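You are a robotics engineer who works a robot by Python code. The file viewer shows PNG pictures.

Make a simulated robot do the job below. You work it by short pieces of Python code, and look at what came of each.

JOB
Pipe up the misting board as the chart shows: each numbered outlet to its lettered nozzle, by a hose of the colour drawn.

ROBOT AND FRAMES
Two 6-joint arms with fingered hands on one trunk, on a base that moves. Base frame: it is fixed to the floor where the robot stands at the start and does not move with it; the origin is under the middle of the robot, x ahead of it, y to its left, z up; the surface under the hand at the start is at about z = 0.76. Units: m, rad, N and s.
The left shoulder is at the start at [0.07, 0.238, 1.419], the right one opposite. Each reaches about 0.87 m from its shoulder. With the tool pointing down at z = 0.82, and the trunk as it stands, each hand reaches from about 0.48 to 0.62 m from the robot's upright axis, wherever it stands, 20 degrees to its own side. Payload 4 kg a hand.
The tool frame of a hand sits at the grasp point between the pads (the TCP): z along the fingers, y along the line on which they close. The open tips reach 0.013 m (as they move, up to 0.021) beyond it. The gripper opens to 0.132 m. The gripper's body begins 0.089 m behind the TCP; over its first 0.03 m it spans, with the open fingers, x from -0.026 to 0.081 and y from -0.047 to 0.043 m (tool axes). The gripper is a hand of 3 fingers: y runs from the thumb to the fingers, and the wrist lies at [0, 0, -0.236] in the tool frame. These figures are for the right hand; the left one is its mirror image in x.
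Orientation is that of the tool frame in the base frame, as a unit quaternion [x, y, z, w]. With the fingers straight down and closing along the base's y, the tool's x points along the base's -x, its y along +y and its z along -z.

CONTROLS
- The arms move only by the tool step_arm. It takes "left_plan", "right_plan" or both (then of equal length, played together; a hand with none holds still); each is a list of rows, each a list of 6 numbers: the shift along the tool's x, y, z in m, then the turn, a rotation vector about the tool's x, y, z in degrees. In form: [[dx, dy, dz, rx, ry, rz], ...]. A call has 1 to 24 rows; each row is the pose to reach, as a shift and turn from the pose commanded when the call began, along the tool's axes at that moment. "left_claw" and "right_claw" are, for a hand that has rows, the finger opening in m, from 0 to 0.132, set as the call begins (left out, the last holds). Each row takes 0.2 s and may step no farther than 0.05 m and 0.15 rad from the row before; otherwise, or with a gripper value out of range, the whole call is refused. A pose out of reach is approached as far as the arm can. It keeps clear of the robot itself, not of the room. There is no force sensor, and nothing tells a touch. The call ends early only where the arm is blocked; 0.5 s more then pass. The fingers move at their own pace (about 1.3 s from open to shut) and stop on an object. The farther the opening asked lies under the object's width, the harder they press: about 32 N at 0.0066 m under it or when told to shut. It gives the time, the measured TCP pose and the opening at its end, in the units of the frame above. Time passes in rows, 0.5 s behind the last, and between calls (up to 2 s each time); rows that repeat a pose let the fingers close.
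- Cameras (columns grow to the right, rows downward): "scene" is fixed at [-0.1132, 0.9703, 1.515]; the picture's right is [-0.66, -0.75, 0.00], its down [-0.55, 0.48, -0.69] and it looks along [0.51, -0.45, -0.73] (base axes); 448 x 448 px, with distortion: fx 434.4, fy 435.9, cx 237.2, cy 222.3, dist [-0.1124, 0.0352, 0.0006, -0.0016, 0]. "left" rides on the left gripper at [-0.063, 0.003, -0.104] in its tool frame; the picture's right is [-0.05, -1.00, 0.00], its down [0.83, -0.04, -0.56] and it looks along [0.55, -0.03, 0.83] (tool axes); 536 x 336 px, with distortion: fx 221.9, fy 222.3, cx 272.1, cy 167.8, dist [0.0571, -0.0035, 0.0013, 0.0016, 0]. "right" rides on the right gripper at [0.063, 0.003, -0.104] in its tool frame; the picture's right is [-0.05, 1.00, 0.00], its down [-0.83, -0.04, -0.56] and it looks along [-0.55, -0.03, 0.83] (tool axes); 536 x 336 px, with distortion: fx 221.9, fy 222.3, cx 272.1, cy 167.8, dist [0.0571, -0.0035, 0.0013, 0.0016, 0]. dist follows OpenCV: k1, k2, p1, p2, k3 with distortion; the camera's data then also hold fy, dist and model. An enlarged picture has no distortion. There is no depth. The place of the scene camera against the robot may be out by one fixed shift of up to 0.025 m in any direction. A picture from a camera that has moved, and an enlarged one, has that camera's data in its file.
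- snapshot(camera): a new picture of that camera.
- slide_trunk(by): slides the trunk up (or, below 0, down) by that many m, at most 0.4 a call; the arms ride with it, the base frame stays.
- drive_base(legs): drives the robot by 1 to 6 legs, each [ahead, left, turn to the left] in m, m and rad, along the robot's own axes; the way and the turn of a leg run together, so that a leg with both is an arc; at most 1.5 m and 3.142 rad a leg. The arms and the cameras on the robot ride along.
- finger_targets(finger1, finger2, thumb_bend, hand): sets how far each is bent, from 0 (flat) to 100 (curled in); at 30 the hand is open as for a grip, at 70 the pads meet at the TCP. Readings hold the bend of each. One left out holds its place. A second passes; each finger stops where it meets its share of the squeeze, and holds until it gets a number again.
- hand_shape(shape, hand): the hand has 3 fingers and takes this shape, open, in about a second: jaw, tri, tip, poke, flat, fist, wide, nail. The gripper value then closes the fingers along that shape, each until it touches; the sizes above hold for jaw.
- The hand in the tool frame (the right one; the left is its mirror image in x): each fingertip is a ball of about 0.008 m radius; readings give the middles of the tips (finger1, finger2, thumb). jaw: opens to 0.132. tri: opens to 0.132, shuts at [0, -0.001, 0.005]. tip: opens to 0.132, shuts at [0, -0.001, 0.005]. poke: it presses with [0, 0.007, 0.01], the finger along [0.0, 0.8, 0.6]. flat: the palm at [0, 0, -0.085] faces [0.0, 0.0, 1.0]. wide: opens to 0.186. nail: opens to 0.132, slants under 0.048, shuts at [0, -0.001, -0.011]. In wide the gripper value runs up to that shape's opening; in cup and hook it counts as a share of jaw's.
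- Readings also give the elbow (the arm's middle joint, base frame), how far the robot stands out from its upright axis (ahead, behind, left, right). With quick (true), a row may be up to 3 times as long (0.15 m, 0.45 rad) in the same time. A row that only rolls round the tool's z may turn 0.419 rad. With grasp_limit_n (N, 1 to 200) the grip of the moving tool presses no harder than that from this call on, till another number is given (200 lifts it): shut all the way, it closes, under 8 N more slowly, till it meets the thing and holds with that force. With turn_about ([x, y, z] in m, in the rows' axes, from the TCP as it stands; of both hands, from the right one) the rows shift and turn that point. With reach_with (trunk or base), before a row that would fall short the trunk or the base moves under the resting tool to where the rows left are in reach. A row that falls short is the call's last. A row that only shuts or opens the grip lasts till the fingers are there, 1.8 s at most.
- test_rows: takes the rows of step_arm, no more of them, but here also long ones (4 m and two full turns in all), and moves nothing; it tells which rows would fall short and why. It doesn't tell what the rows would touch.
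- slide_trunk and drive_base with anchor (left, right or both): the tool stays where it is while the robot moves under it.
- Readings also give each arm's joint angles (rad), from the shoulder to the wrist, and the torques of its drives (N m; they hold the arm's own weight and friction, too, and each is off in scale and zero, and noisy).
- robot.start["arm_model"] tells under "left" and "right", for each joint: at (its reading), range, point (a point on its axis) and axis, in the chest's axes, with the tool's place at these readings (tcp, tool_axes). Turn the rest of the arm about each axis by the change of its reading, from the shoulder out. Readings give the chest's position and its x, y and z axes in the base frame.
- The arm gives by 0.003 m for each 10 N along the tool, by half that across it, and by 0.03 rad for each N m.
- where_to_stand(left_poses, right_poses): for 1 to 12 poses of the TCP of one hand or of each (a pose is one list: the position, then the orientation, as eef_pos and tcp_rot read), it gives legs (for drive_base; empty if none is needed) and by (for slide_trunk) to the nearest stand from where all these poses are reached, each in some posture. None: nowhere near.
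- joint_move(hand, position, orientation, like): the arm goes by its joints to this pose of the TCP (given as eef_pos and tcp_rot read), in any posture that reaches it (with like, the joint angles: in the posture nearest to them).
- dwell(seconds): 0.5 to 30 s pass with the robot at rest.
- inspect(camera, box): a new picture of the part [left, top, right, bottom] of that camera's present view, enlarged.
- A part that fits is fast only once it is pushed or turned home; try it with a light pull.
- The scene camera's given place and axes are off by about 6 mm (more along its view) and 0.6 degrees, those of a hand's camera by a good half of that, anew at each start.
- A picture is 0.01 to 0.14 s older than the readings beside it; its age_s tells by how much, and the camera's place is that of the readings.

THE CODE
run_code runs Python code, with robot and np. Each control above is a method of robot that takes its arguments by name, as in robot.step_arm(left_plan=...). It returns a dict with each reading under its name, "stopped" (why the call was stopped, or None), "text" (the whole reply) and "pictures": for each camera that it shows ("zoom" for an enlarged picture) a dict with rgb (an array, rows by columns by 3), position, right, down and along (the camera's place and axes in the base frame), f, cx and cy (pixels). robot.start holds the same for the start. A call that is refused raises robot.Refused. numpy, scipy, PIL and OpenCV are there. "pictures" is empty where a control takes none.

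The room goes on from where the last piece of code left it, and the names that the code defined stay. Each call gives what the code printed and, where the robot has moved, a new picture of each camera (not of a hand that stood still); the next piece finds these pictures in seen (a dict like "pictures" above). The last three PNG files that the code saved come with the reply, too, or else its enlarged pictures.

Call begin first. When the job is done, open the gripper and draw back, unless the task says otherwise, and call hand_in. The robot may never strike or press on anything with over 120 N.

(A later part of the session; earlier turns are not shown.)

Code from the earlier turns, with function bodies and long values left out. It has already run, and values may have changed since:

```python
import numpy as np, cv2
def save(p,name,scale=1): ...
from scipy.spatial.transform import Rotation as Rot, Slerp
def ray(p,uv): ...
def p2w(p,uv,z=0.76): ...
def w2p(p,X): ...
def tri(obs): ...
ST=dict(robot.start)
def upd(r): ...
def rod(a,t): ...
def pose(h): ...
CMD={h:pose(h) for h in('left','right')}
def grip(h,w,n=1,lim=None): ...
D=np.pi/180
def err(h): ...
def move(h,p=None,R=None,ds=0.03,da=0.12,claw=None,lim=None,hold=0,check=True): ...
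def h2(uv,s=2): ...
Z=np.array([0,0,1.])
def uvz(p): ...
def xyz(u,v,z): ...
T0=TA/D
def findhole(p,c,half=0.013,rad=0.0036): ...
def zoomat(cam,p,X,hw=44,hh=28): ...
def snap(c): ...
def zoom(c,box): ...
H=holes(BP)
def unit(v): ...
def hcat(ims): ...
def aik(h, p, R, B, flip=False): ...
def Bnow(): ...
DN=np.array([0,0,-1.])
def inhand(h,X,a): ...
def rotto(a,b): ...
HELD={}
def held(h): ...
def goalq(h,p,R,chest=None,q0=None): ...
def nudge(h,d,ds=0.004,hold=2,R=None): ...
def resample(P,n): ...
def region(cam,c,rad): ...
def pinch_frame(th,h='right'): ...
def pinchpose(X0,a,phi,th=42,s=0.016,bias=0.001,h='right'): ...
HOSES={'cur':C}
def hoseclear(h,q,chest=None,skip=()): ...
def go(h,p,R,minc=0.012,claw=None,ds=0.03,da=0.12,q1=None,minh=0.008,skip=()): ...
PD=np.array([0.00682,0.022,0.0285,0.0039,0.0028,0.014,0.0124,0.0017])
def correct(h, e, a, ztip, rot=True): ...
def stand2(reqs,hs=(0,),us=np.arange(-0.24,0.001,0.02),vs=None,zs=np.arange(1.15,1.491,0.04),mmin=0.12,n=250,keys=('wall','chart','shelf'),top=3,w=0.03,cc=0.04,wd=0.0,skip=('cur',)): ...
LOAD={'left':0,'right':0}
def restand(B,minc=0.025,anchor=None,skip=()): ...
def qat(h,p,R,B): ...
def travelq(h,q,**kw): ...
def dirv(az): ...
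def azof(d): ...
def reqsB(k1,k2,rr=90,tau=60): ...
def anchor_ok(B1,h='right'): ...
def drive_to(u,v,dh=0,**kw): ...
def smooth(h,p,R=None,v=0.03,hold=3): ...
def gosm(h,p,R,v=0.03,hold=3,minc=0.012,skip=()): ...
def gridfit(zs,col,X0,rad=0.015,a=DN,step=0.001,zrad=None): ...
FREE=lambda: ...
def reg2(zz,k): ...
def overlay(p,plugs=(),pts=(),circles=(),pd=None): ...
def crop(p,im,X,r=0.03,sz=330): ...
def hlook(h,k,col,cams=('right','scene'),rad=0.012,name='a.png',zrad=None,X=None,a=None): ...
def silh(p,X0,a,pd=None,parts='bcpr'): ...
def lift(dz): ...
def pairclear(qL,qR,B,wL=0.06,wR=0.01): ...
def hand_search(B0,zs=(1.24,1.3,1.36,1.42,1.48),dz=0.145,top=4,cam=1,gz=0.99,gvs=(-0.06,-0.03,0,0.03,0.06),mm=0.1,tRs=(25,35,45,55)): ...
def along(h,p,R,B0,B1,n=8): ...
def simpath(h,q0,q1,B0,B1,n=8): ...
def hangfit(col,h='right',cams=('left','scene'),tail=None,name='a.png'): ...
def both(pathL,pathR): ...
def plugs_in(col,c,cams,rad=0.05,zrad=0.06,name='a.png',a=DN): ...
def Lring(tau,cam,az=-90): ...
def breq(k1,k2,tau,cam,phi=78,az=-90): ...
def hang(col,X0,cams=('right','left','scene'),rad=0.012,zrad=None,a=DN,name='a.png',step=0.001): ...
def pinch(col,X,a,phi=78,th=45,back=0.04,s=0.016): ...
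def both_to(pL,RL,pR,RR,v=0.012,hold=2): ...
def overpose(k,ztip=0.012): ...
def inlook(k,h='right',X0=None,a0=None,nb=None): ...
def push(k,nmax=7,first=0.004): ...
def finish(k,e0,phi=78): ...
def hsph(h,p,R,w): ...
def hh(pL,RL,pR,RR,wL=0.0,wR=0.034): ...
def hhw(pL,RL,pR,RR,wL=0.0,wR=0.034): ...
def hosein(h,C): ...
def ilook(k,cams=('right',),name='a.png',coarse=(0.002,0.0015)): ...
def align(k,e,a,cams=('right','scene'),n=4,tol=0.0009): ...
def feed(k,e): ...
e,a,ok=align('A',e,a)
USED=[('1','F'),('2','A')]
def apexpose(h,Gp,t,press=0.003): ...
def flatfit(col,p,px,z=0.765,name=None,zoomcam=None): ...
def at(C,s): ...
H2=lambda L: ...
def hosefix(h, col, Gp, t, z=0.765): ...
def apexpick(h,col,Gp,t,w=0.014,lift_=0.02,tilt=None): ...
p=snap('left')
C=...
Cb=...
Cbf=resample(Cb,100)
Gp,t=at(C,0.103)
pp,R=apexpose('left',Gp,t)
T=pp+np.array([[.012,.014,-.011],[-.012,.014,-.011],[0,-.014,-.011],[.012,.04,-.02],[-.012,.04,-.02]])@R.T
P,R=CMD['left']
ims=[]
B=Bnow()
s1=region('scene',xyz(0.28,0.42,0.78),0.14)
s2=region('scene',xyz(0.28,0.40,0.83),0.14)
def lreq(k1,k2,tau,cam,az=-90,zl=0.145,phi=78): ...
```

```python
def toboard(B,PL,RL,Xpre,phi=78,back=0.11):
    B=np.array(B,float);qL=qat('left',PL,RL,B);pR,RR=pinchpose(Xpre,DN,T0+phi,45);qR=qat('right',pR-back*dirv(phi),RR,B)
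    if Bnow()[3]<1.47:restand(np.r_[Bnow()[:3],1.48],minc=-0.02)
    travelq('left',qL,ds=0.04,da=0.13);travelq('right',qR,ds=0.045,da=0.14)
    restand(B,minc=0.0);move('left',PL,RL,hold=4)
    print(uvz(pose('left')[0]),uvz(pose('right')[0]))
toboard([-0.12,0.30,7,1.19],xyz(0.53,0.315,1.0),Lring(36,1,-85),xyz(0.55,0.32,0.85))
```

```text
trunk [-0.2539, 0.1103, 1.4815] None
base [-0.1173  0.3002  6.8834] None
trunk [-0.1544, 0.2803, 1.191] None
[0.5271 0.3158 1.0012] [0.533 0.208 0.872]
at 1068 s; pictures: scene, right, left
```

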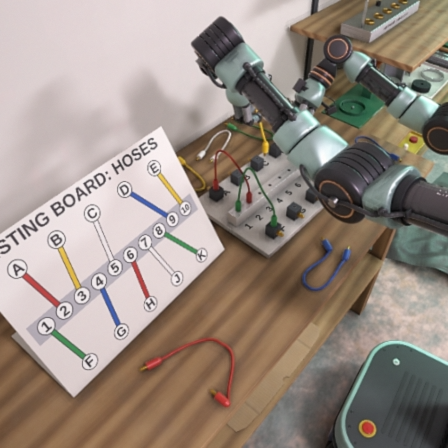

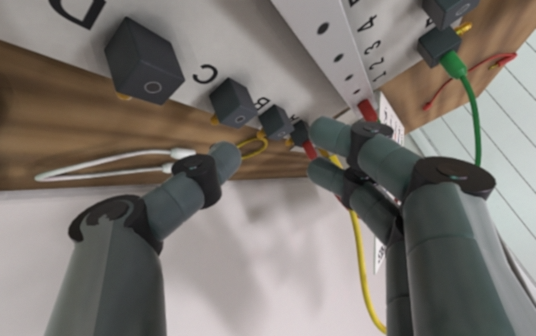

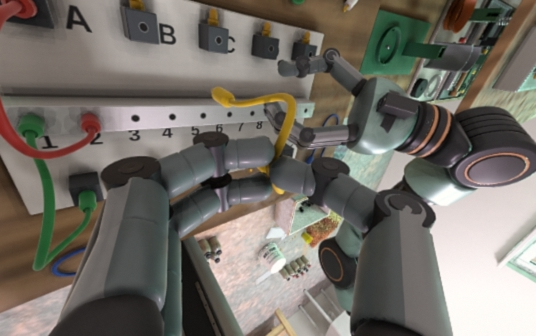

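```python
nudge('right',xyz(-0.05,0.01,0.0),ds=0.02,hold=2);p=snap('right');save(hcat([p['rgb'],region('scene',xyz(0.5,0.315,0.89),0.09)['rgb']]),'a.png')
```

```text
at 1070 s; pictures: scene, right, a.png
```

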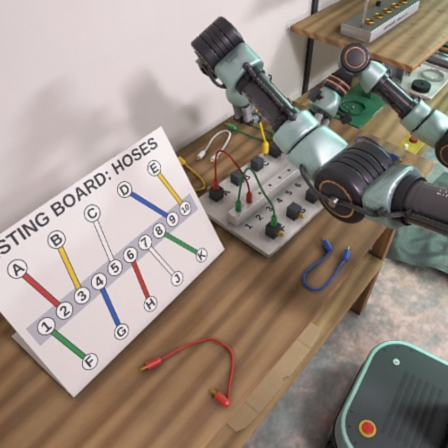

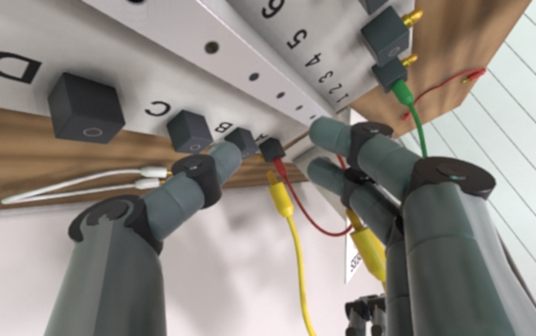

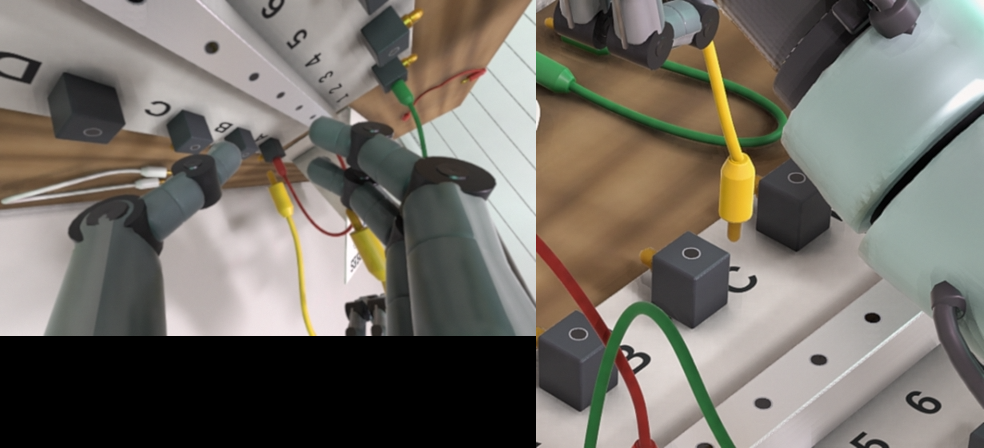

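```python
c,_=tri([(p,(282,200)),(seen['scene'],(266,147))]);print(uvz(c),_)
X,a=hang('yellow',c+0.012*DN,cams=('right','scene','left'),rad=0.008)
o,v=ray(p,(370,252));print('other',[np.round(uvz(o+v*t),3) for t in(0.14,0.17,0.2)])
def options(X,a,ths=(45,52),phis=(70,78,86)):
    PLn,RLn=pose('left');print('rel L',np.round(uvz(X-PLn),3))
    for th in ths:print(th,{phi:(round(hh(PLn,RLn,*pinchpose(X,a,T0+phi,th,0.015),wR=0.03),3),round(float(aik('right',*pinchpose(X,a,T0+phi,th,0.015),Bnow())[1][0]),2)) for phi in phis})
options(X,a)
```

```text
[0.5251 0.2833 0.8802] [0.001857506048977023, 0.0018575060489770957]
plug [0.5302 0.2888 0.8671] [ 0.008  0.009 -1.   ] 1.44 ([(55, 57), (38, 57), (33, 48)], [[-0.2, -0.9], [-0.4, 1.3]])
other [array([0.474, 0.256, 0.932]), array([0.482, 0.284, 0.938]), array([0.49 , 0.312, 0.944])]
rel L [ 0.003 -0.027 -0.134]
45 {70: (0.036, 0.4), 78: (0.039, 0.35), 86: (0.041, 0.29)}
52 {70: (0.041, 0.5), 78: (0.044, 0.43), 86: (0.046, 0.36)}
at 1070 s; pictures: a.png
```

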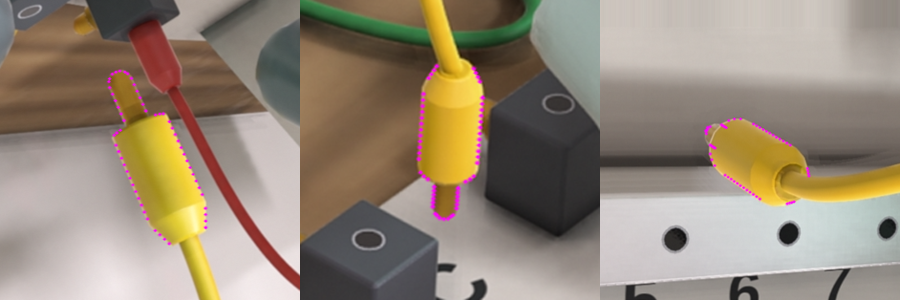

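```python
def pinch(col,X,a,phi=80,th=47,s=0.015,w=0.03):
    pp,R=pinchpose(X,a,T0+phi,th,s);f=dirv(phi);P=CMD['right'][0];back=max(0.05,(pp-P)@f)
    move('right',pp-back*f,R,ds=0.02,claw=w);move('right',pp-0.028*f,R,ds=0.015,hold=3)
    X,a=hang(col,X,cams=('right',),rad=0.005,a=a,name=None)
    pp,R=pinchpose(X,a,T0+phi,th,s);e=err('right')[0];move('right',pp-e,R,ds=0.007,hold=2,check=False)
    z1=zoom('right',[200,90,360,190]);grip('right',0.0,n=3,lim=10)
    X,a=hang(col,X,cams=('right',),rad=0.003,a=a,name=None);HELD['right']=inhand('right',X,a);z2=zoom('right',[200,90,360,190])
    save(hcat([z1['rgb'][:,60:-100],overlay(z2,[(X,a)])[:,60:-100]]),'b.png')
    print('in hand',np.round(inhand('right',X-s*a,a)[0]*1000,1),'angle',round(np.arccos(HELD['right'][1][2])/D),np.round(np.array(ST['right_fingertips'])[:,1]*1000,1))
    return X,a
X,a=pinch('yellow',X,a,phi=86)
```

```text
plug [0.5294 0.2858 0.8687] [ 0.007  0.044 -0.999] 1.8 ([(50, 55)], [])
plug [0.531  0.2951 0.8718] [ 0.101  0.437 -0.894] 0.7 ([(32, 33)], [])
in hand [3.4 0.8 5.6] angle 24 [11.1  7.2 -7.7]
at 1079 s; pictures: scene, right, b.png
```

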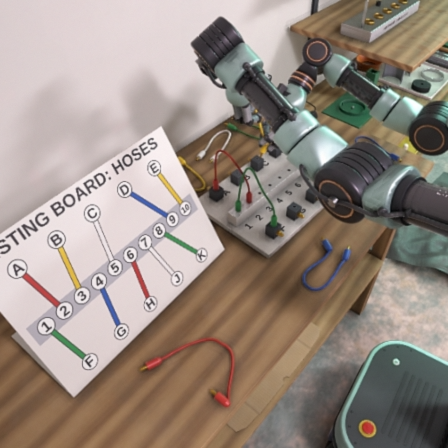

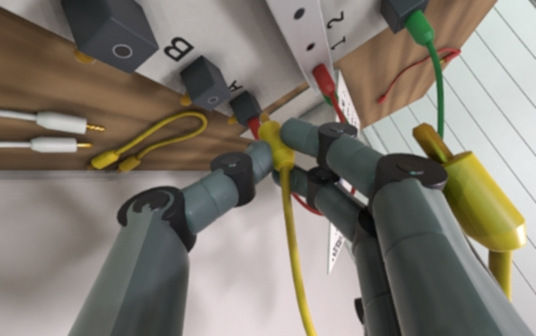

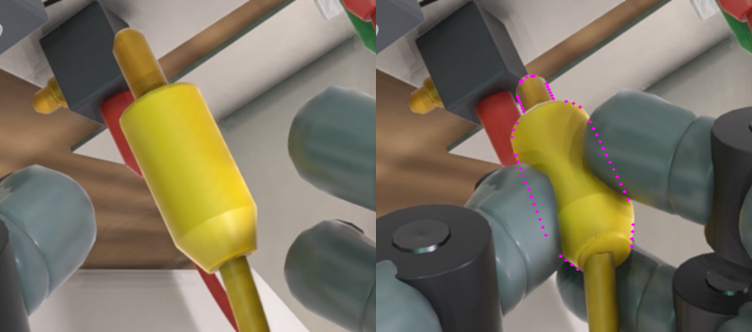

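```python
def fpinch(b=72):
    r=upd(robot.finger_targets(finger1=b,thumb_bend=b,hand='right'));return r
def pinch(col,X,a,phi=80,th=47,s=0.015,w=0.03):
    pp,R=pinchpose(X,a,T0+phi,th,s);f=dirv(phi);P=CMD['right'][0];back=max(0.03,(pp-P)@f)
    move('right',pp-back*f,R,ds=0.02,claw=w);move('right',pp-0.028*f,R,ds=0.015,hold=3)
    X,a=hang(col,X,cams=('right',),rad=0.005,a=a,name=None)
    pp,R=pinchpose(X,a,T0+phi,th,s);e=err('right')[0];move('right',pp-e,R,ds=0.007,hold=2,check=False)
    z1=zoom('right',[200,90,360,190]);fpinch()
    X,a=hang(col,X,cams=('right',),rad=0.003,a=a,name=None);HELD['right']=inhand('right',X,a);z2=zoom('right',[200,90,360,190])
    save(hcat([z1['rgb'][:,60:-100],overlay(z2,[(X,a)])[:,60:-100]]),'b.png')
    print('in hand',np.round(inhand('right',X-s*a,a)[0]*1000,1),'angle',round(np.arccos(HELD['right'][1][2])/D),np.round(np.array(ST['right_fingertips'])[:,1]*1000,1))
    return X,a
grip('right',0.034,n=4);nudge('right',-0.03*dirv(86),ds=0.012,hold=4)
X,a=hang('yellow',xyz(0.53,0.287,0.868),cams=('right','scene'),rad=0.008,name=None)
X,a=pinch('yellow',X,a,phi=86,w=0.034);print({k:v for k,v in ST.items() if 'bend' in k or 'finger' in k.lower() and 'right' in k})
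```

```text
plug [0.5303 0.2895 0.8677] [ 0.001  0.008 -1.   ] 1.76 ([(53, 57), (56, 57)], [[-0.4, 0.3]])
plug [0.5295 0.2893 0.8684] [ 0.007  0.04  -0.999] 1.81 ([(54, 56)], [])
plug [0.5289 0.2934 0.8676] [ 0.137  0.008 -0.99 ] 1.03 ([(41, 44)], [])
in hand [4.8 3.4 9.7] angle 49 [ 14.5  24.9 -10.1]
{'left_bend': [75.0, 75.0, 87.0], 'right_bend': [66.0, 60.0, 69.0], 'right_fingertips': [[0.0116, 0.0145, 0.0052], [-0.0115, 0.0249, 0.0045], [0.0002, -0.0101, 0.0035]]}
at 1088 s; pictures: scene, right, b.png
```

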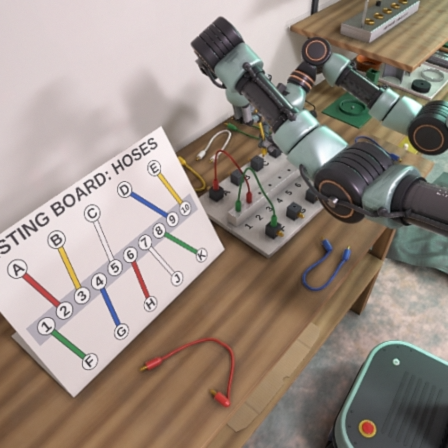

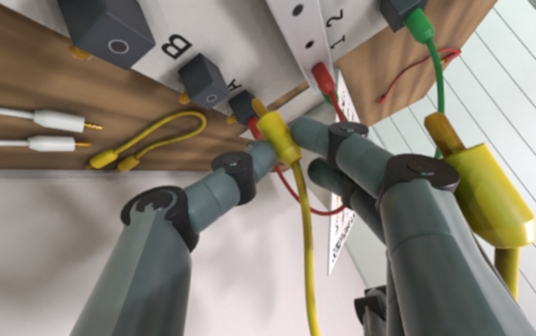

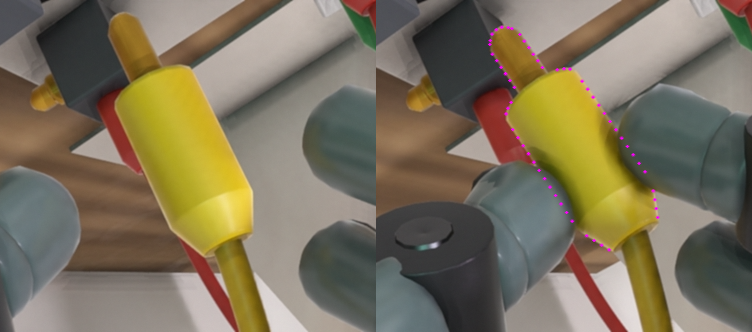

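```python
def both_to(pL,RL,pR,RR,v=0.012,hold=2):
    (a0,A0),(b0,B0)=CMD['left'],CMD['right'];rl=Rot.from_matrix(RL@A0.T).as_rotvec();rr=Rot.from_matrix(RR@B0.T).as_rotvec()
    n=int(max(np.linalg.norm(pL-a0)/v,np.linalg.norm(pR-b0)/v,np.linalg.norm(rl)/0.08,np.linalg.norm(rr)/0.08))+2;ts=np.r_[np.linspace(0,1,n+1)[1:],[1]*hold]
    L=[(a0+(pL-a0)*t,Rot.from_rotvec(rl*t).as_matrix()@A0) for t in ts];Rr=[(b0+(pR-b0)*t,Rot.from_rotvec(rr*t).as_matrix()@B0) for t in ts]
    c=min(hh(*L[i],*Rr[i],wR=0.02) for i in(n//2,n-1));print('pair',round(c,3),end=' ')
    assert c>0.002;both(L,Rr)
def push(k,nmax=7,first=0.004):
    ims=[];z0=CMD['right'][0][2];a=DN
    for i in range(nmax):
        nudge('right',np.r_[a[:2]*0.008,-(first if i==0 else 0.003)],ds=0.002,hold=1)
        print(round((z0-CMD['right'][0][2])*1000),end=': ');fz,a,im=inlook(k,a0=None);ims.append(im)
        if fz<0.0012 or np.linalg.norm(a[:2])>0.2:break
    save(hcat(ims[-4:]),'a.png');return fz
pR,RR=overpose('B');print(aik('right',pR-[0,0,0.035],RR,Bnow())[1])
both_to(xyz(0.54,0.345,0.975),CMD['left'][1],pR,RR)
e,a=ilook('B',('right','scene'),name='b.png');e,a,ok=align('B',e,a)
```

```text
[-9.]
pair 0.039 Traceback (most recent call last):
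  File "code213", line 15, in <module>
    both_to(xyz(0.54,0.345,0.975),CMD['left'][1],pR,RR)
    ~~~~~~~^^^^^^^^^^^^^^^^^^^^^^^^^^^^^^^^^^^^^^^^^^^^
  File "code213", line 6, in both_to
    assert c>0.002;both(L,Rr)
                   ~~~~^^^^^^
  File "code161", line 12, in both
    if t: raise RuntimeError('test '+h+t[:200])
          ^^^^^^^^^^^^^^^^^^^^^^^^^^^^^^^^^^^^^
RuntimeError: test rightrow 8, 9, 10 (row 8: the arm is stretched; short by 0.005 m and 0.017 rad; the last pose is in reach with the trunk moved by -0.05 m; with reach_with the robot looks for a place from which the rows ar
at 1088 s; pictures: scene
```

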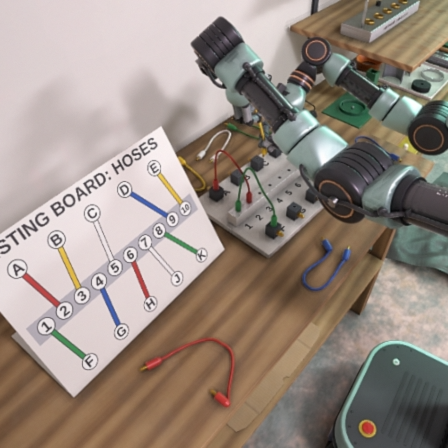

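```python
def overpose(k,ztip=0.012,phis=(66,70,74,78,82,86),pref=78):
    X,a=held('right');P,R=CMD['right'];R=rotto(a,DN)@R;best=None
    for phi in phis:
        R2=rod(Z,(phi-azof(R[:,2]))*D)@R;p=H[k]+[0,0,ztip+PD[5]]-R2@HELD['right'][0]-err('right')[0]
        m=min(aik('right',p,R2,Bnow())[1][0],aik('right',p-[0,0,ztip+0.024],R2,Bnow())[1][0]);sc=min(m,0.25)-abs(phi-pref)*0.002
        if best is None or sc>best[0]:best=(sc,p,R2,phi,m)
    print('phi',best[3],'margin',round(best[4],2));global PHI;PHI=best[3];return best[1],best[2]
pR,RR=overpose('B')
both_to(xyz(0.54,0.345,0.975),CMD['left'][1],pR,RR)
e,a=ilook('B',('right','scene'),name='b.png');e,a,ok=align('B',e,a)
```

```text
phi 78 margin 0.3
pair 0.036 tip-hole mm [ 3.25 -0.85  9.87] axis [ 0.092 -0.036 -0.995] [(16, 18), (21, 31)] [[0.37, 1.0, 1.0], [0.38, 0.3, 1.0]]
tip-hole mm [1.17 1.85 6.83] axis [-0.028 -0.003 -1.   ] [(11, 19), (24, 36)] [[0.31, 2.3, 1.0], [0.39, 0.3, 1.0]]
tip-hole mm [-3.35  0.98  4.39] axis [-0.033 -0.014 -0.999] [(30, 37), (12, 27)] [[0.19, 1.8, 0.0], [0.34, 0.4, 1.0]]
tip-hole mm [-3.69  3.73  2.84] axis [-0.09   0.077 -0.993] [(10, 18), (12, 27)] [[0.14, 3.9, 0.0], [0.6, 0.3, 1.0]]
tip-hole mm [ 0.52 -1.66  3.44] axis [-0.045 -0.047 -0.998] [(10, 16), (7, 24)] [[0.28, 1.3, 1.0], [0.35, 0.3, 1.0]]
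at 1102 s; pictures: scene, right, left, b.png
```

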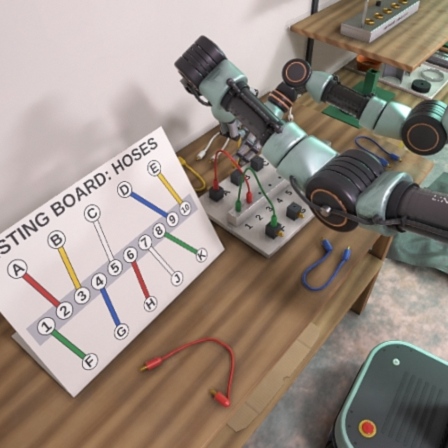

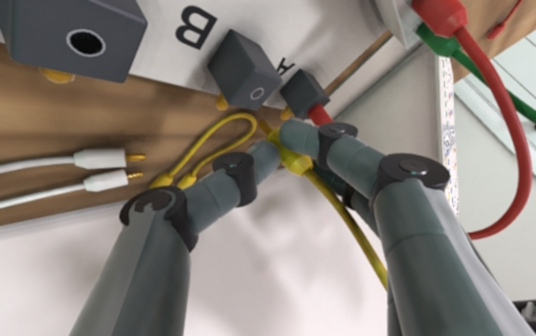

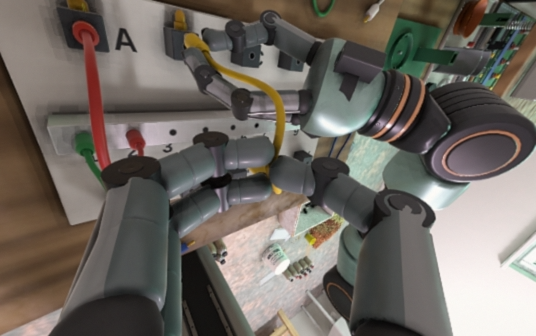

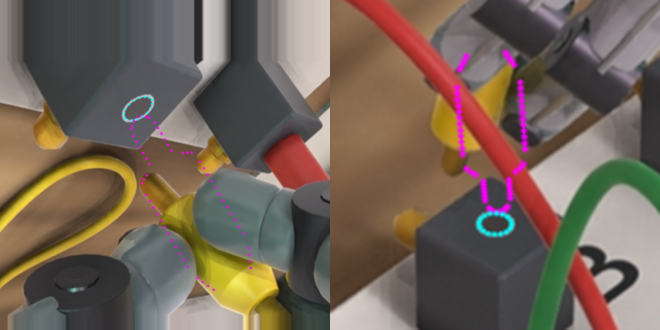

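```python
def offs(X,a,th,s):
    ah,fh=pinch_frame(th);Xh,ahh=inhand('right',X-s*a,a);T=np.array(ST['right_fingertips']);m=(T[0]+T[2])/2;d=Xh-m;g=unit(fh-(fh@ahh)*ahh)
    return d@g,d@ahh,d@np.cross(ahh,g)
def pinch(col,X,a,phi=80,th=47,s=0.015,w=0.034,cams=('right','left','scene'),bias=-0.0012,b=72):
    pp,R=pinchpose(X,a,T0+phi,th,s,bias);f=dirv(phi);P=CMD['right'][0];back=max(0.03,(pp-P)@f)
    move('right',pp-back*f,R,ds=0.02,claw=w);move('right',pp-0.028*f,R,ds=0.015,hold=3)
    X,a=hang(col,X,cams=cams,rad=0.005,a=a,name=None)
    pp,R=pinchpose(X,a,T0+phi,th,s,bias);e=err('right')[0];move('right',pp-e,R,ds=0.007,hold=3,check=False)
    for i in range(2):
        X2,a2=hang(col,X,cams=('right',),rad=0.003,a=a,name=None);o=offs(X2,a2,th,s);o3=offs(X,a,th,s);fw=(o[0]+o3[0])/2;print('fwd/along/side',np.round(np.array(o)*1000,1),'by first fit',np.round(np.array(o3)*1000,1))
        if abs(fw-bias)<0.0013:break
        nudge('right',f*(fw-bias),hold=3)
    z1=zoom('right',[200,90,360,190]);fpinch(b)
    X,a=hang(col,X2,cams=('right',),rad=0.003,a=a2,name=None);HELD['right']=inhand('right',X,a);z2=zoom('right',[200,90,360,190])
    save(hcat([z1['rgb'][:,60:-100],overlay(z2,[(X,a)])[:,60:-100]]),'b.png')
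    print('held',np.round(np.array(offs(X,a,th,s))*1000,1),'angle',round(np.arccos(HELD['right'][1][2])/D),np.round(np.array(ST['right_fingertips'])[:,1]*1000,1))
    return X,a
nudge('right',[0,0,0.012],hold=0);grip('right',0.034,n=4);nudge('right',-0.07*dirv(78)+xyz(-0.02,0,0),ds=0.015,hold=0)
move('left',xyz(0.545,0.335,0.99),ds=0.01,hold=5)
X,a=hang('yellow',pose('left')[0]+xyz(0.003,-0.027,-0.134),cams=('right','left'),rad=0.016,step=0.002);options(X,a,(47,),(78,84))
```

```text
plug [0.5439 0.3201 0.8652] [-0.094  0.069 -0.993] 0.59 ([(1, 1), (26, 43)], [[-0.0, -0.0]])
rel L [ 0.    -0.017 -0.126]
47 {78: (0.027, 0.41), 84: (0.029, 0.38)}
at 1108 s; pictures: scene, right, left, a.png
```

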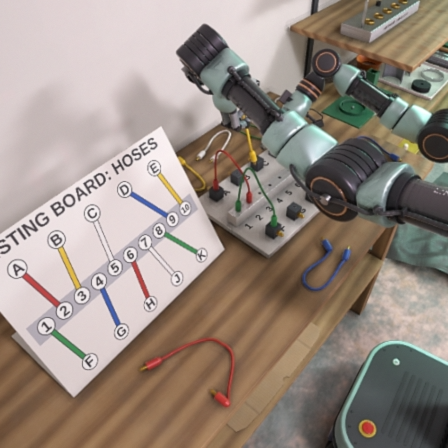

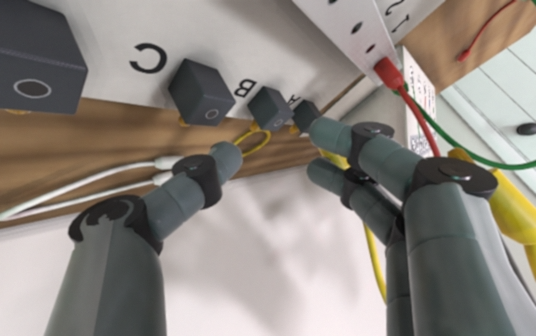

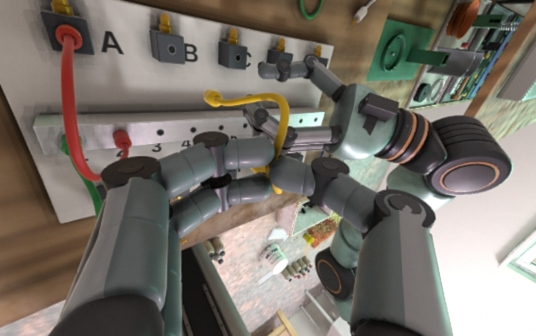

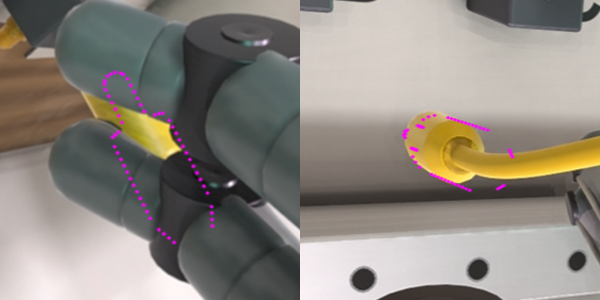

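```python
c,_=tri([(seen['left'],(212,98)),(seen['scene'],(253,156))]);print(uvz(c),_)
X,a=hang('yellow',c+0.012*DN,cams=('left','scene'),rad=0.006,name=None)
X,a=pinch('yellow',X,DN,phi=78)
upd(robot.dwell(seconds=2));X,a=hang('yellow',X,cams=('right',),rad=0.003,a=a,name=None);print(np.round(np.array(offs(X,a,47,0.015))*1000,1),np.round(np.array(ST['right_fingertips'])[:,1]*1000,1))
```

```text
[0.5397 0.3144 0.8613] [0.0005284672752717589, 0.0005284672752718044]
plug [0.542  0.317  0.8547] [-0.15  -0.171 -0.974] 0.86 ([(28, 30), (43, 57)], [[0.7, 0.5]])
plug [0.5408 0.3162 0.8512] [-0.149 -0.167 -0.975] 1.05 ([(42, 57), (26, 30), (49, 57)], [[-1.0, -0.5], [-1.6, -1.5]])
plug [0.5416 0.315  0.8534] [-0.125 -0.137 -0.983] 1.81 ([(55, 57)], [])
fwd/along/side [-4.5 -2.6 -0.7] by first fit [-2.7 -0.4 -1.3]
plug [0.5421 0.3154 0.853 ] [-0.127 -0.132 -0.983] 1.8 ([(56, 57)], [])
fwd/along/side [-1.5 -2.9  0.4] by first fit [-0.2 -1.  -0.7]
plug [0.5392 0.3192 0.8531] [-0.079 -0.153 -0.985] 1.42 ([(44, 44)], [])
held [ 0.6 -1.7 -0.4] angle 46 [16.  24.1 -9. ]
plug [0.5383 0.3204 0.8548] [ 0.04  -0.164 -0.986] 1.25 ([(42, 43)], [])
[ 0.2 -1.8 -0.1] [19.1 24.1 -4.8]
at 1117 s; pictures: scene, right, b.png
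```

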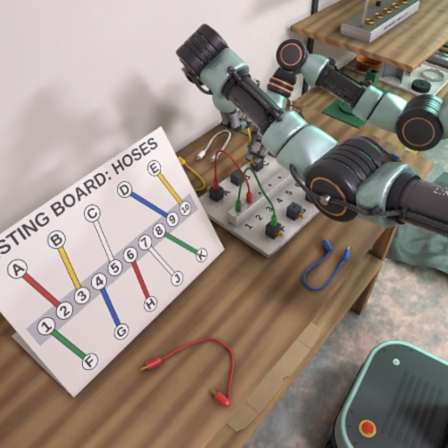

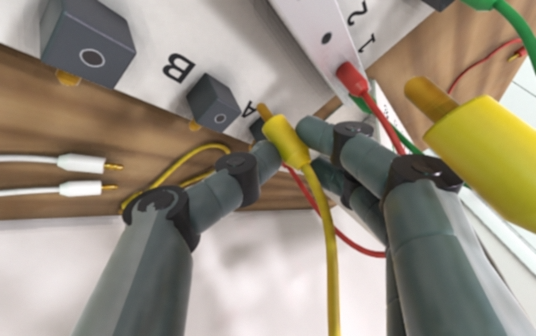

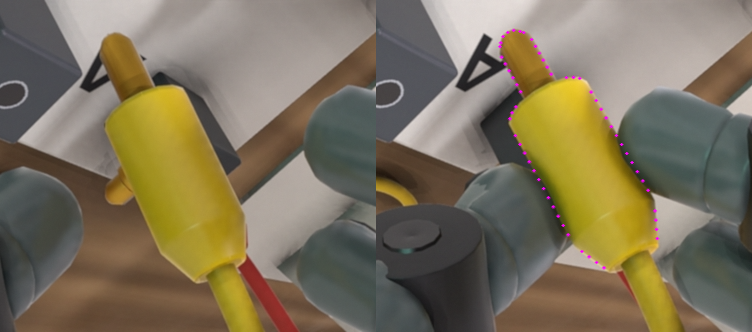

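```python
def reheld(col,th=47,s=0.015):
    X,a=held('right');X,a=hang(col,X,cams=('right',),rad=0.006,a=a,name=None);HELD['right']=inhand('right',X,a)
    print('held',np.round(np.array(offs(X,a,th,s))*1000,1),'angle',round(np.arccos(HELD['right'][1][2])/D),np.round(np.array(ST['right_fingertips'])[:,1]*1000,1));return X,a
HELD['right']=inhand('right',X,a);upd(robot.dwell(seconds=1.5));X,a=reheld('yellow')
pR,RR=overpose('B')
both_to(xyz(0.545,0.345,0.975),CMD['left'][1],pR,RR);X,a=reheld('yellow')
e,a=ilook('B',('right','scene'),name='b.png')
```

```text
plug [0.5384 0.3204 0.8548] [ 0.041 -0.163 -0.986] 1.66 ([(41, 43)], [])
held [ 0.2 -1.8 -0.1] angle 46 [19.1 24.1 -4.8]
phi 78 margin 0.26
pair 0.032 plug [0.5768 0.334  0.8322] [ 0.025 -0.006 -1.   ] 1.55 ([(37, 44)], [])
held [-0.9  0.7  0.6] angle 46 [19.1 24.1 -4.8]
tip-hole mm [ 0.71 -0.93 12.14] axis [ 0.015 -0.031 -0.999] [(36, 43), (20, 28)] [[0.33, 1.3, 1.0], [0.38, 0.3, 1.0]]
at 1120 s; pictures: scene, right, left, b.png
```

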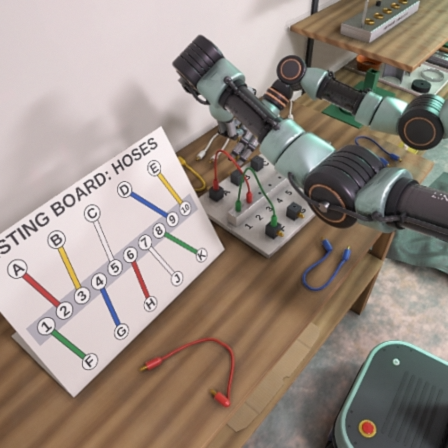

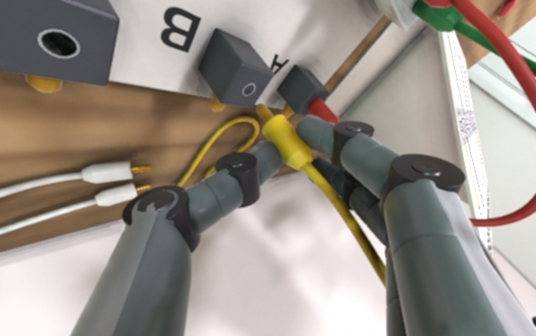

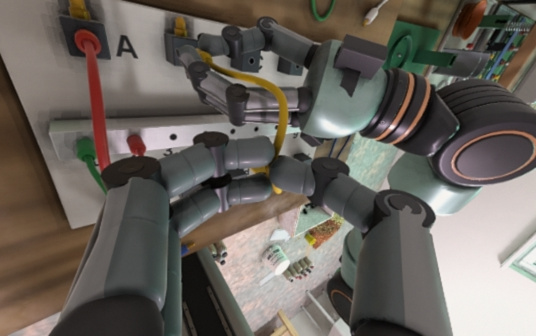

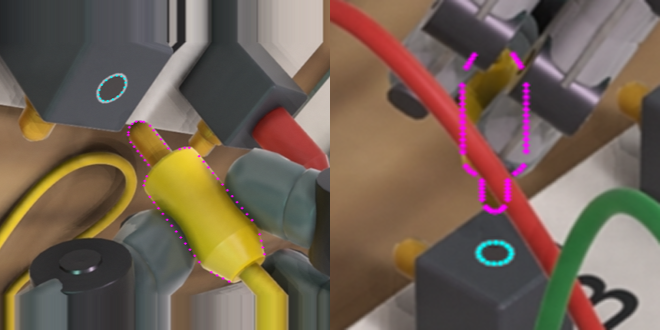

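```python
pl_=xyz(0.55,0.333,0.95);q=goalq('left',pl_,CMD['left'][1]);print(aik('left',pl_,CMD['left'][1],Bnow())[1],round(hoseclear('left',q),3),round(hh(pl_,CMD['left'][1],CMD['right'][0]-[0,0,0.008],CMD['right'][1],wR=0.03),3))
correct('right',e,a,0.004);move('left',pl_,ds=0.008,hold=1)
e,a=ilook('B',('right','scene'),name='b.png');e,a,ok=align('B',e,a)
if ok:
    e0=err('right')[0];fz,a=feed('B',e)
    if fz<0.0115 and np.linalg.norm(a[:2])<0.15: fz=push('B',nmax=6)
```

```text
[0.1992] 0.018 0.014
tip-hole mm [-0.63  1.65  2.41] axis [-0.017  0.023 -1.   ] [(38, 42), (18, 33)] [[0.21, 2.0, 0.0], [0.62, 0.4, 1.0]]
tip-hole mm [0.33 0.13 4.74] axis [-0.006  0.027 -1.   ] [(39, 41), (18, 32)] [[0.29, 0.5, 1.0], [0.72, 0.3, 1.0]]
face 9.9 off 0.3 axis [-0.01 -0.01] [(22, 22)] C slip -0.7 err [-0.3  2.4  1.9] tq [18.3  1.2  0.8  3.1]
4: face 9.3 off 0.2 axis [-0.01 -0.04] [(21, 23)] C slip -3.2 err [0.4 1.9 2.4] tq [16.4  1.8  0.9  2.9]
7: face 6.3 off 0.3 axis [0.01 0.02] [(23, 23)] C slip -1.9 err [0.4 1.7 3.3] tq [16.5  1.6  1.2  3.2]
10: face 5.3 off 0.2 axis [0.04 0.03] [(23, 23)] C slip -3.4 err [1.6 1.7 2.8] tq [14.4  2.3  1.   1.5]
13: face 4.6 off 0.1 axis [0.03 0.03] [(18, 18)] C slip -7.2 err [0.2 2.6 2. ] tq [16.5  0.4  1.2  3.6]
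16: face 4.8 off 0.1 axis [0.04 0.03] [(16, 16)] C slip -10.4 err [1.1 2.4 2.5] tq [15.4  0.6  0.8  1.7]
19: face 5.0 off 0.3 axis [0.07 0.05] [(19, 19)] C slip -11.6 err [0.2 2.4 3.4] tq [15.   0.7  1.   2.1]
at 1132 s; pictures: scene, right, left, b.png, a.png
```

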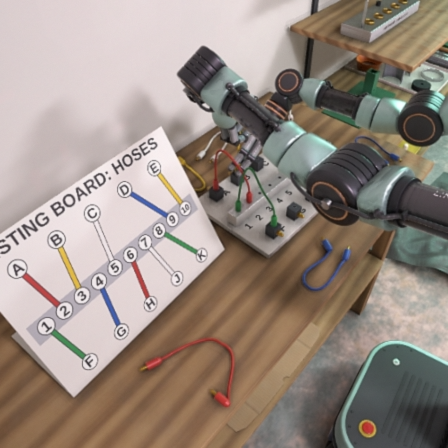

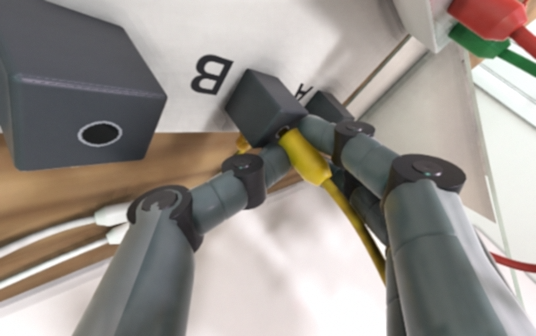

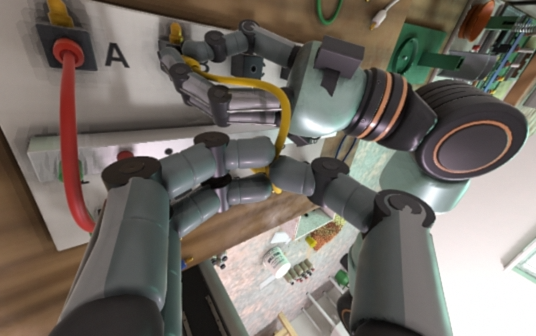

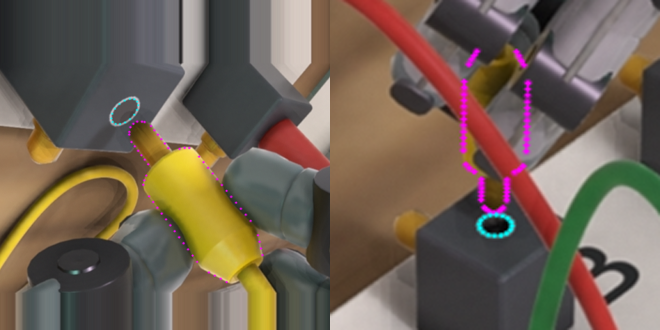

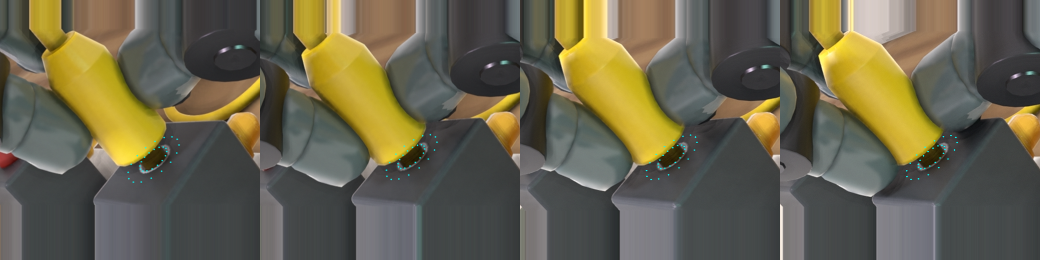

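```python
nudge('right',[0,0,0.002],hold=0);grip('right',0.024,n=3)
nudge('right',[0,0,0.0125],ds=0.004,hold=2)
X,a=hang('yellow',H['B']+[0,0,0.005],cams=('right',),rad=0.004,name='b.png');print(np.round(np.array(offs(X,a,47,0.015))*1000,1))
o=offs(X,a,47,0.015)
if abs(o[0])<0.003 and np.linalg.norm((X-H['B'])[:2])<0.004 and X[2]-H['B'][2]<0.011:
    grip('right',0.0,n=3,lim=18);X,a=hang('yellow',X,cams=('right',),rad=0.003,a=a,name=None);HELD['right']=inhand('right',X,a);e0=err('right')[0]
    fz=push('B',nmax=5)
```

```text
plug [0.5767 0.3335 0.8126] [ 0.02   0.116 -0.993] 1.26 ([(34, 38)], [])
[ 0.4 -7.4 -6.5]
plug [0.5772 0.3341 0.8114] [-0.053  0.022 -0.998] 1.23 ([(24, 24)], [])
4: face 4.3 off 0.2 axis [-0.05  0.03] [(19, 20)] C slip -1.0 err [1.3 2.6 2.2] tq [15.7  2.3  1.4  2.4]
7: face 5.4 off 0.4 axis [-0.02  0.06] [(20, 23)] C slip -3.6 err [1.  0.7 4.9] tq [12.4  1.3  0.9  1.4]
10: face 4.6 off 0.7 axis [-0.    0.09] [(19, 21)] C slip -2.0 err [1.9 1.2 7.8] tq [10.5  2.2  1.2 -0.6]
13: face 3.9 off 0.0 axis [-0.01  0.05] [(21, 22)] C slip -2.2 err [ 2.1  0.9 10. ] tq [ 9.5  1.3  0.8 -1.3]
16: face 0.3 off 0.5 axis [-0.01  0.09] [(21, 21)] C slip -3.2 err [ 2.1 -0.2  8.4] tq [10.5  0.3  1.1 -0.9]
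at 1142 s; pictures: scene, right, b.png, a.png
```

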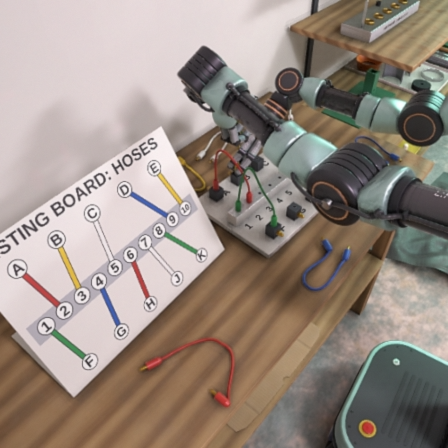

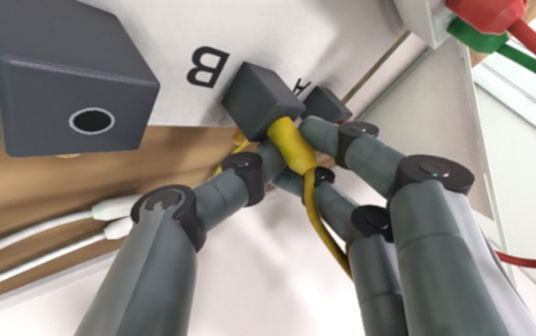

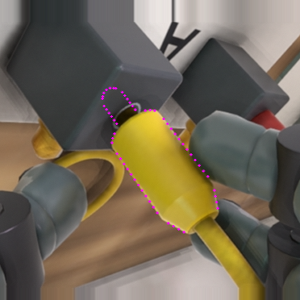

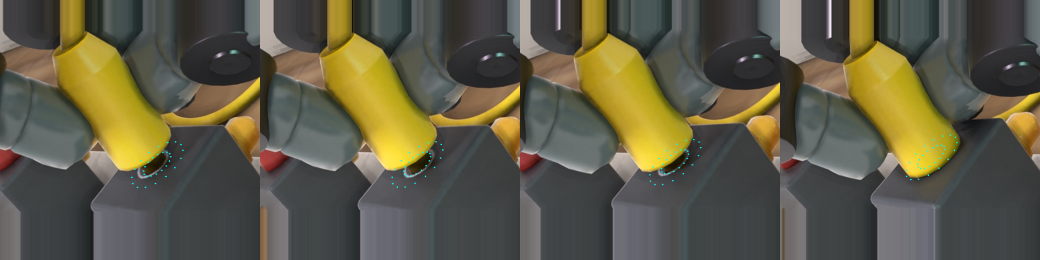

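```python
def finish(k,e0,phi=78,extra=0.001):
    ims=[]
    if extra:nudge('right',[0,0,-extra],ds=0.002,hold=1)
    up=max(0.003,err('right')[0][2]-e0[2]+0.002);nudge('right',[0,0,up+0.004],ds=0.003,hold=2);print('pull',end=' ');fp,a,im=inlook(k,X0=H[k],a0=DN);ims.append(im)
    nudge('right',[0,0,-0.002],ds=0.002,hold=0);grip('right',0.034,n=3,lim=10);f=dirv(phi)
    nudge('right',-0.03*f+[0,0,0.004],ds=0.01,hold=0);nudge('right',-0.035*f+[0,0,0.012],ds=0.015,hold=2)
    print('free',end=' ');ff,a,im=inlook(k,X0=H[k],a0=DN);ims.append(im);save(hcat(ims),'a.png');USED.append((k,));return ff
ff=finish('B',e0)
nudge('right',-0.04*dirv(78)+xyz(-0.07,0,0.01),ds=0.02,hold=3);save(snap('left'),'b.png')
```

```text
pull face 0.1 off 0.4 axis [0.01 0.09] [(21, 21)] C slip -0.5 err [ 0.2  1.1 -3. ] tq [21.1 -1.5  0.8  6.5]
free face -6.2 off 1.4 axis [0.02 0.  ] [(9, 10)] - slip 7.0 err [ 0.6  6.1 -8.7] tq [23.2  5.5  1.1  8.4]
at 1152 s; pictures: scene, right, a.png, b.png
```

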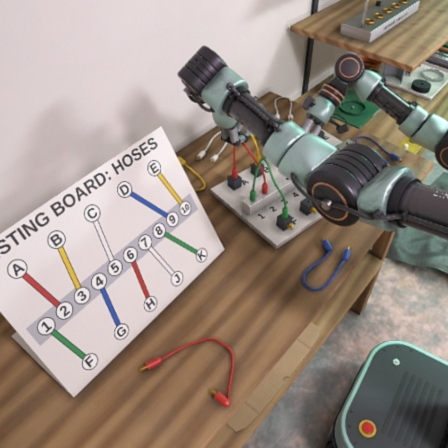

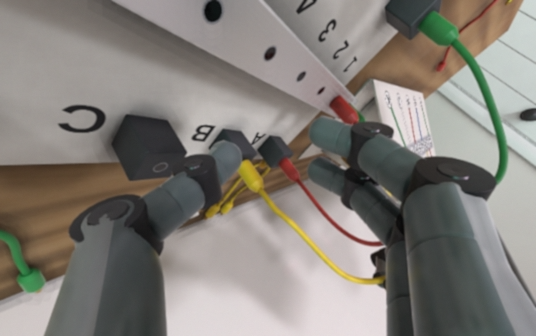

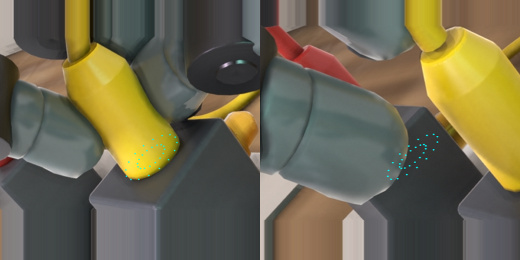

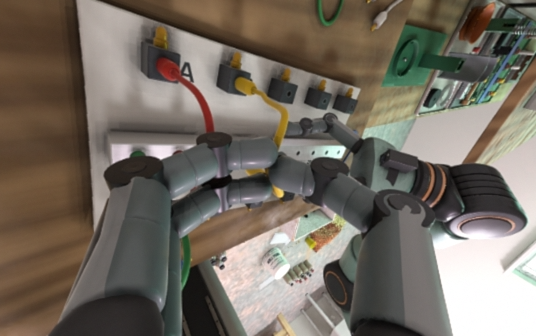

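```python
print(np.round(uvz(err('right')[0])*1000,1),uvz(pose('right')[0]))
nudge('right',[0,0,0.04],ds=0.01,hold=2)
H0={k:v.copy() for k,v in H.items()};HOSES0={k:v.copy() for k,v in HOSES.items()}
z1=zoom('scene',[180,100,400,280]); save(z1,'a.png',2)
```

```text
[0.5 0.8 0.9] [0.494  0.2266 0.8498]
at 1153 s; pictures: scene, right, a.png
```

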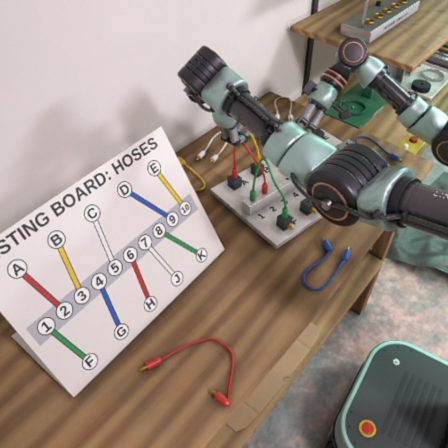

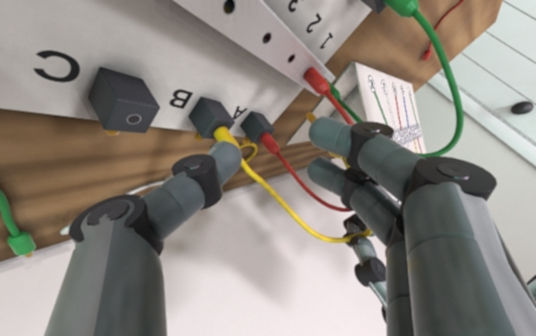

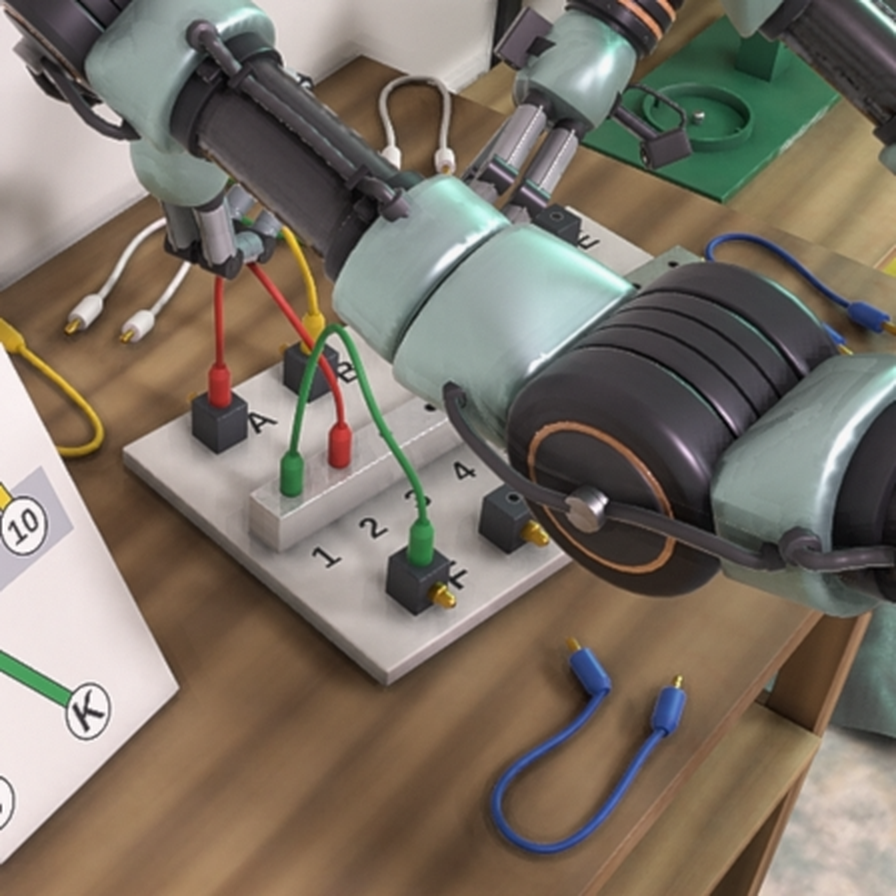

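```python
def rigid(obs):
    A=np.array([H0[k][:2] for k,_ in obs]);Bm=np.array([X[:2] for _,X in obs]);ca,cb=A.mean(0),Bm.mean(0);M=(A-ca).T@(Bm-cb);th=np.arctan2(M[0,1]-M[1,0],M[0,0]+M[1,1])
    Rm=rod(Z,th);t=np.r_[cb,0]-Rm@np.r_[ca,0];res=[np.linalg.norm((Rm@H0[k]+t-X)[:2]) for k,X in obs];return Rm,t,th,np.array(res)
BT=[np.eye(3),np.zeros(3)]
def setboard(Rm,t):
    Ro,to=BT
    for k in H0:H[k]=Rm@H0[k]+t
    for k in HOSES:HOSES[k]=((HOSES[k]-to)@Ro)@Rm.T+t
    BT[:]=[Rm,t];c0=(H0['5']+H0['6'])/2;print('board shift mm',np.round(uvz(Rm@c0+t-c0)*1000,1)[:2],'turn',round(np.arctan2(Rm[1,0],Rm[0,0])/D,2),'left end',np.round(uvz(H['1']-H0['1'])*1000,1)[:2])
def reboard(cams=('scene','right','left'),half=0.011,thr=0.33):
    obs=[]
    for cm in cams:
        p=snap(cm)
        for k in FREE():
            uv=w2p(p,H[k]);Hh,Ww=p['rgb'].shape[:2]
            if not(10<uv[0]<Ww-10 and 10<uv[1]<Hh-10) or (H[k]-p['position'])@p['along']<0.03 or np.linalg.norm(H[k]-p['position'])>(2 if cm=='scene' else 0.33) or -unit(H[k]-p['position'])[2]<0.3:continue
            zz=zoomat(cm,p,H[k],37 if cm=='scene' else 44,28)
            if zz is None:continue
            X,s,_=findhole(zz,H[k],half)
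            if s>thr:obs.append((k,X,cm))
    for i in range(6):
        if len(obs)<3:print('too few',[(o[0],o[2]) for o in obs]);return
        Rm,t,th,res=rigid([o[:2] for o in obs])
        if res.max()<0.0016:break
        obs.pop(int(res.argmax()))
    print([(o[0],o[2][0],round(r*1000,1)) for o,r in zip(obs,res)]);setboard(Rm,t)
pr=seen['right'];ob=[(k,p2w(z1,h2(q),0.807)) for k,q in(('4',(430,407)),('G',(514,497)),('E',(556,216)),('10',(672,264)))]+[(k,p2w(pr,q,0.807)) for k,q in(('C',(134,119)),('3',(293,59)),('4',(266,38)))]
Rm,t,th,res=rigid(ob);print(np.round(res*1000,1));setboard(Rm,t);reboard()
```

```text
[2.  1.9 0.5 1.  3.3 4.3 2.7]
board shift mm [-27.7 -45.6] turn -7.47 left end [ -5.5 -47.9]
[('4', 's', np.float64(0.4)), ('9', 's', np.float64(0.3)), ('10', 's', np.float64(0.1)), ('E', 's', np.float64(0.3)), ('G', 's', np.float64(0.6)), ('3', 'r', np.float64(0.3)), ('4', 'r', np.float64(0.3)), ('C', 'r', np.float64(0.6)), ('C', 'l', np.float64(1.0))]
board shift mm [-26.9 -45.2] turn -7.74 left end [ -4.  -47.7]
at 1153 s; pictures: 2252_zoom.png, 2253_zoom.png, 2254_zoom.png
```

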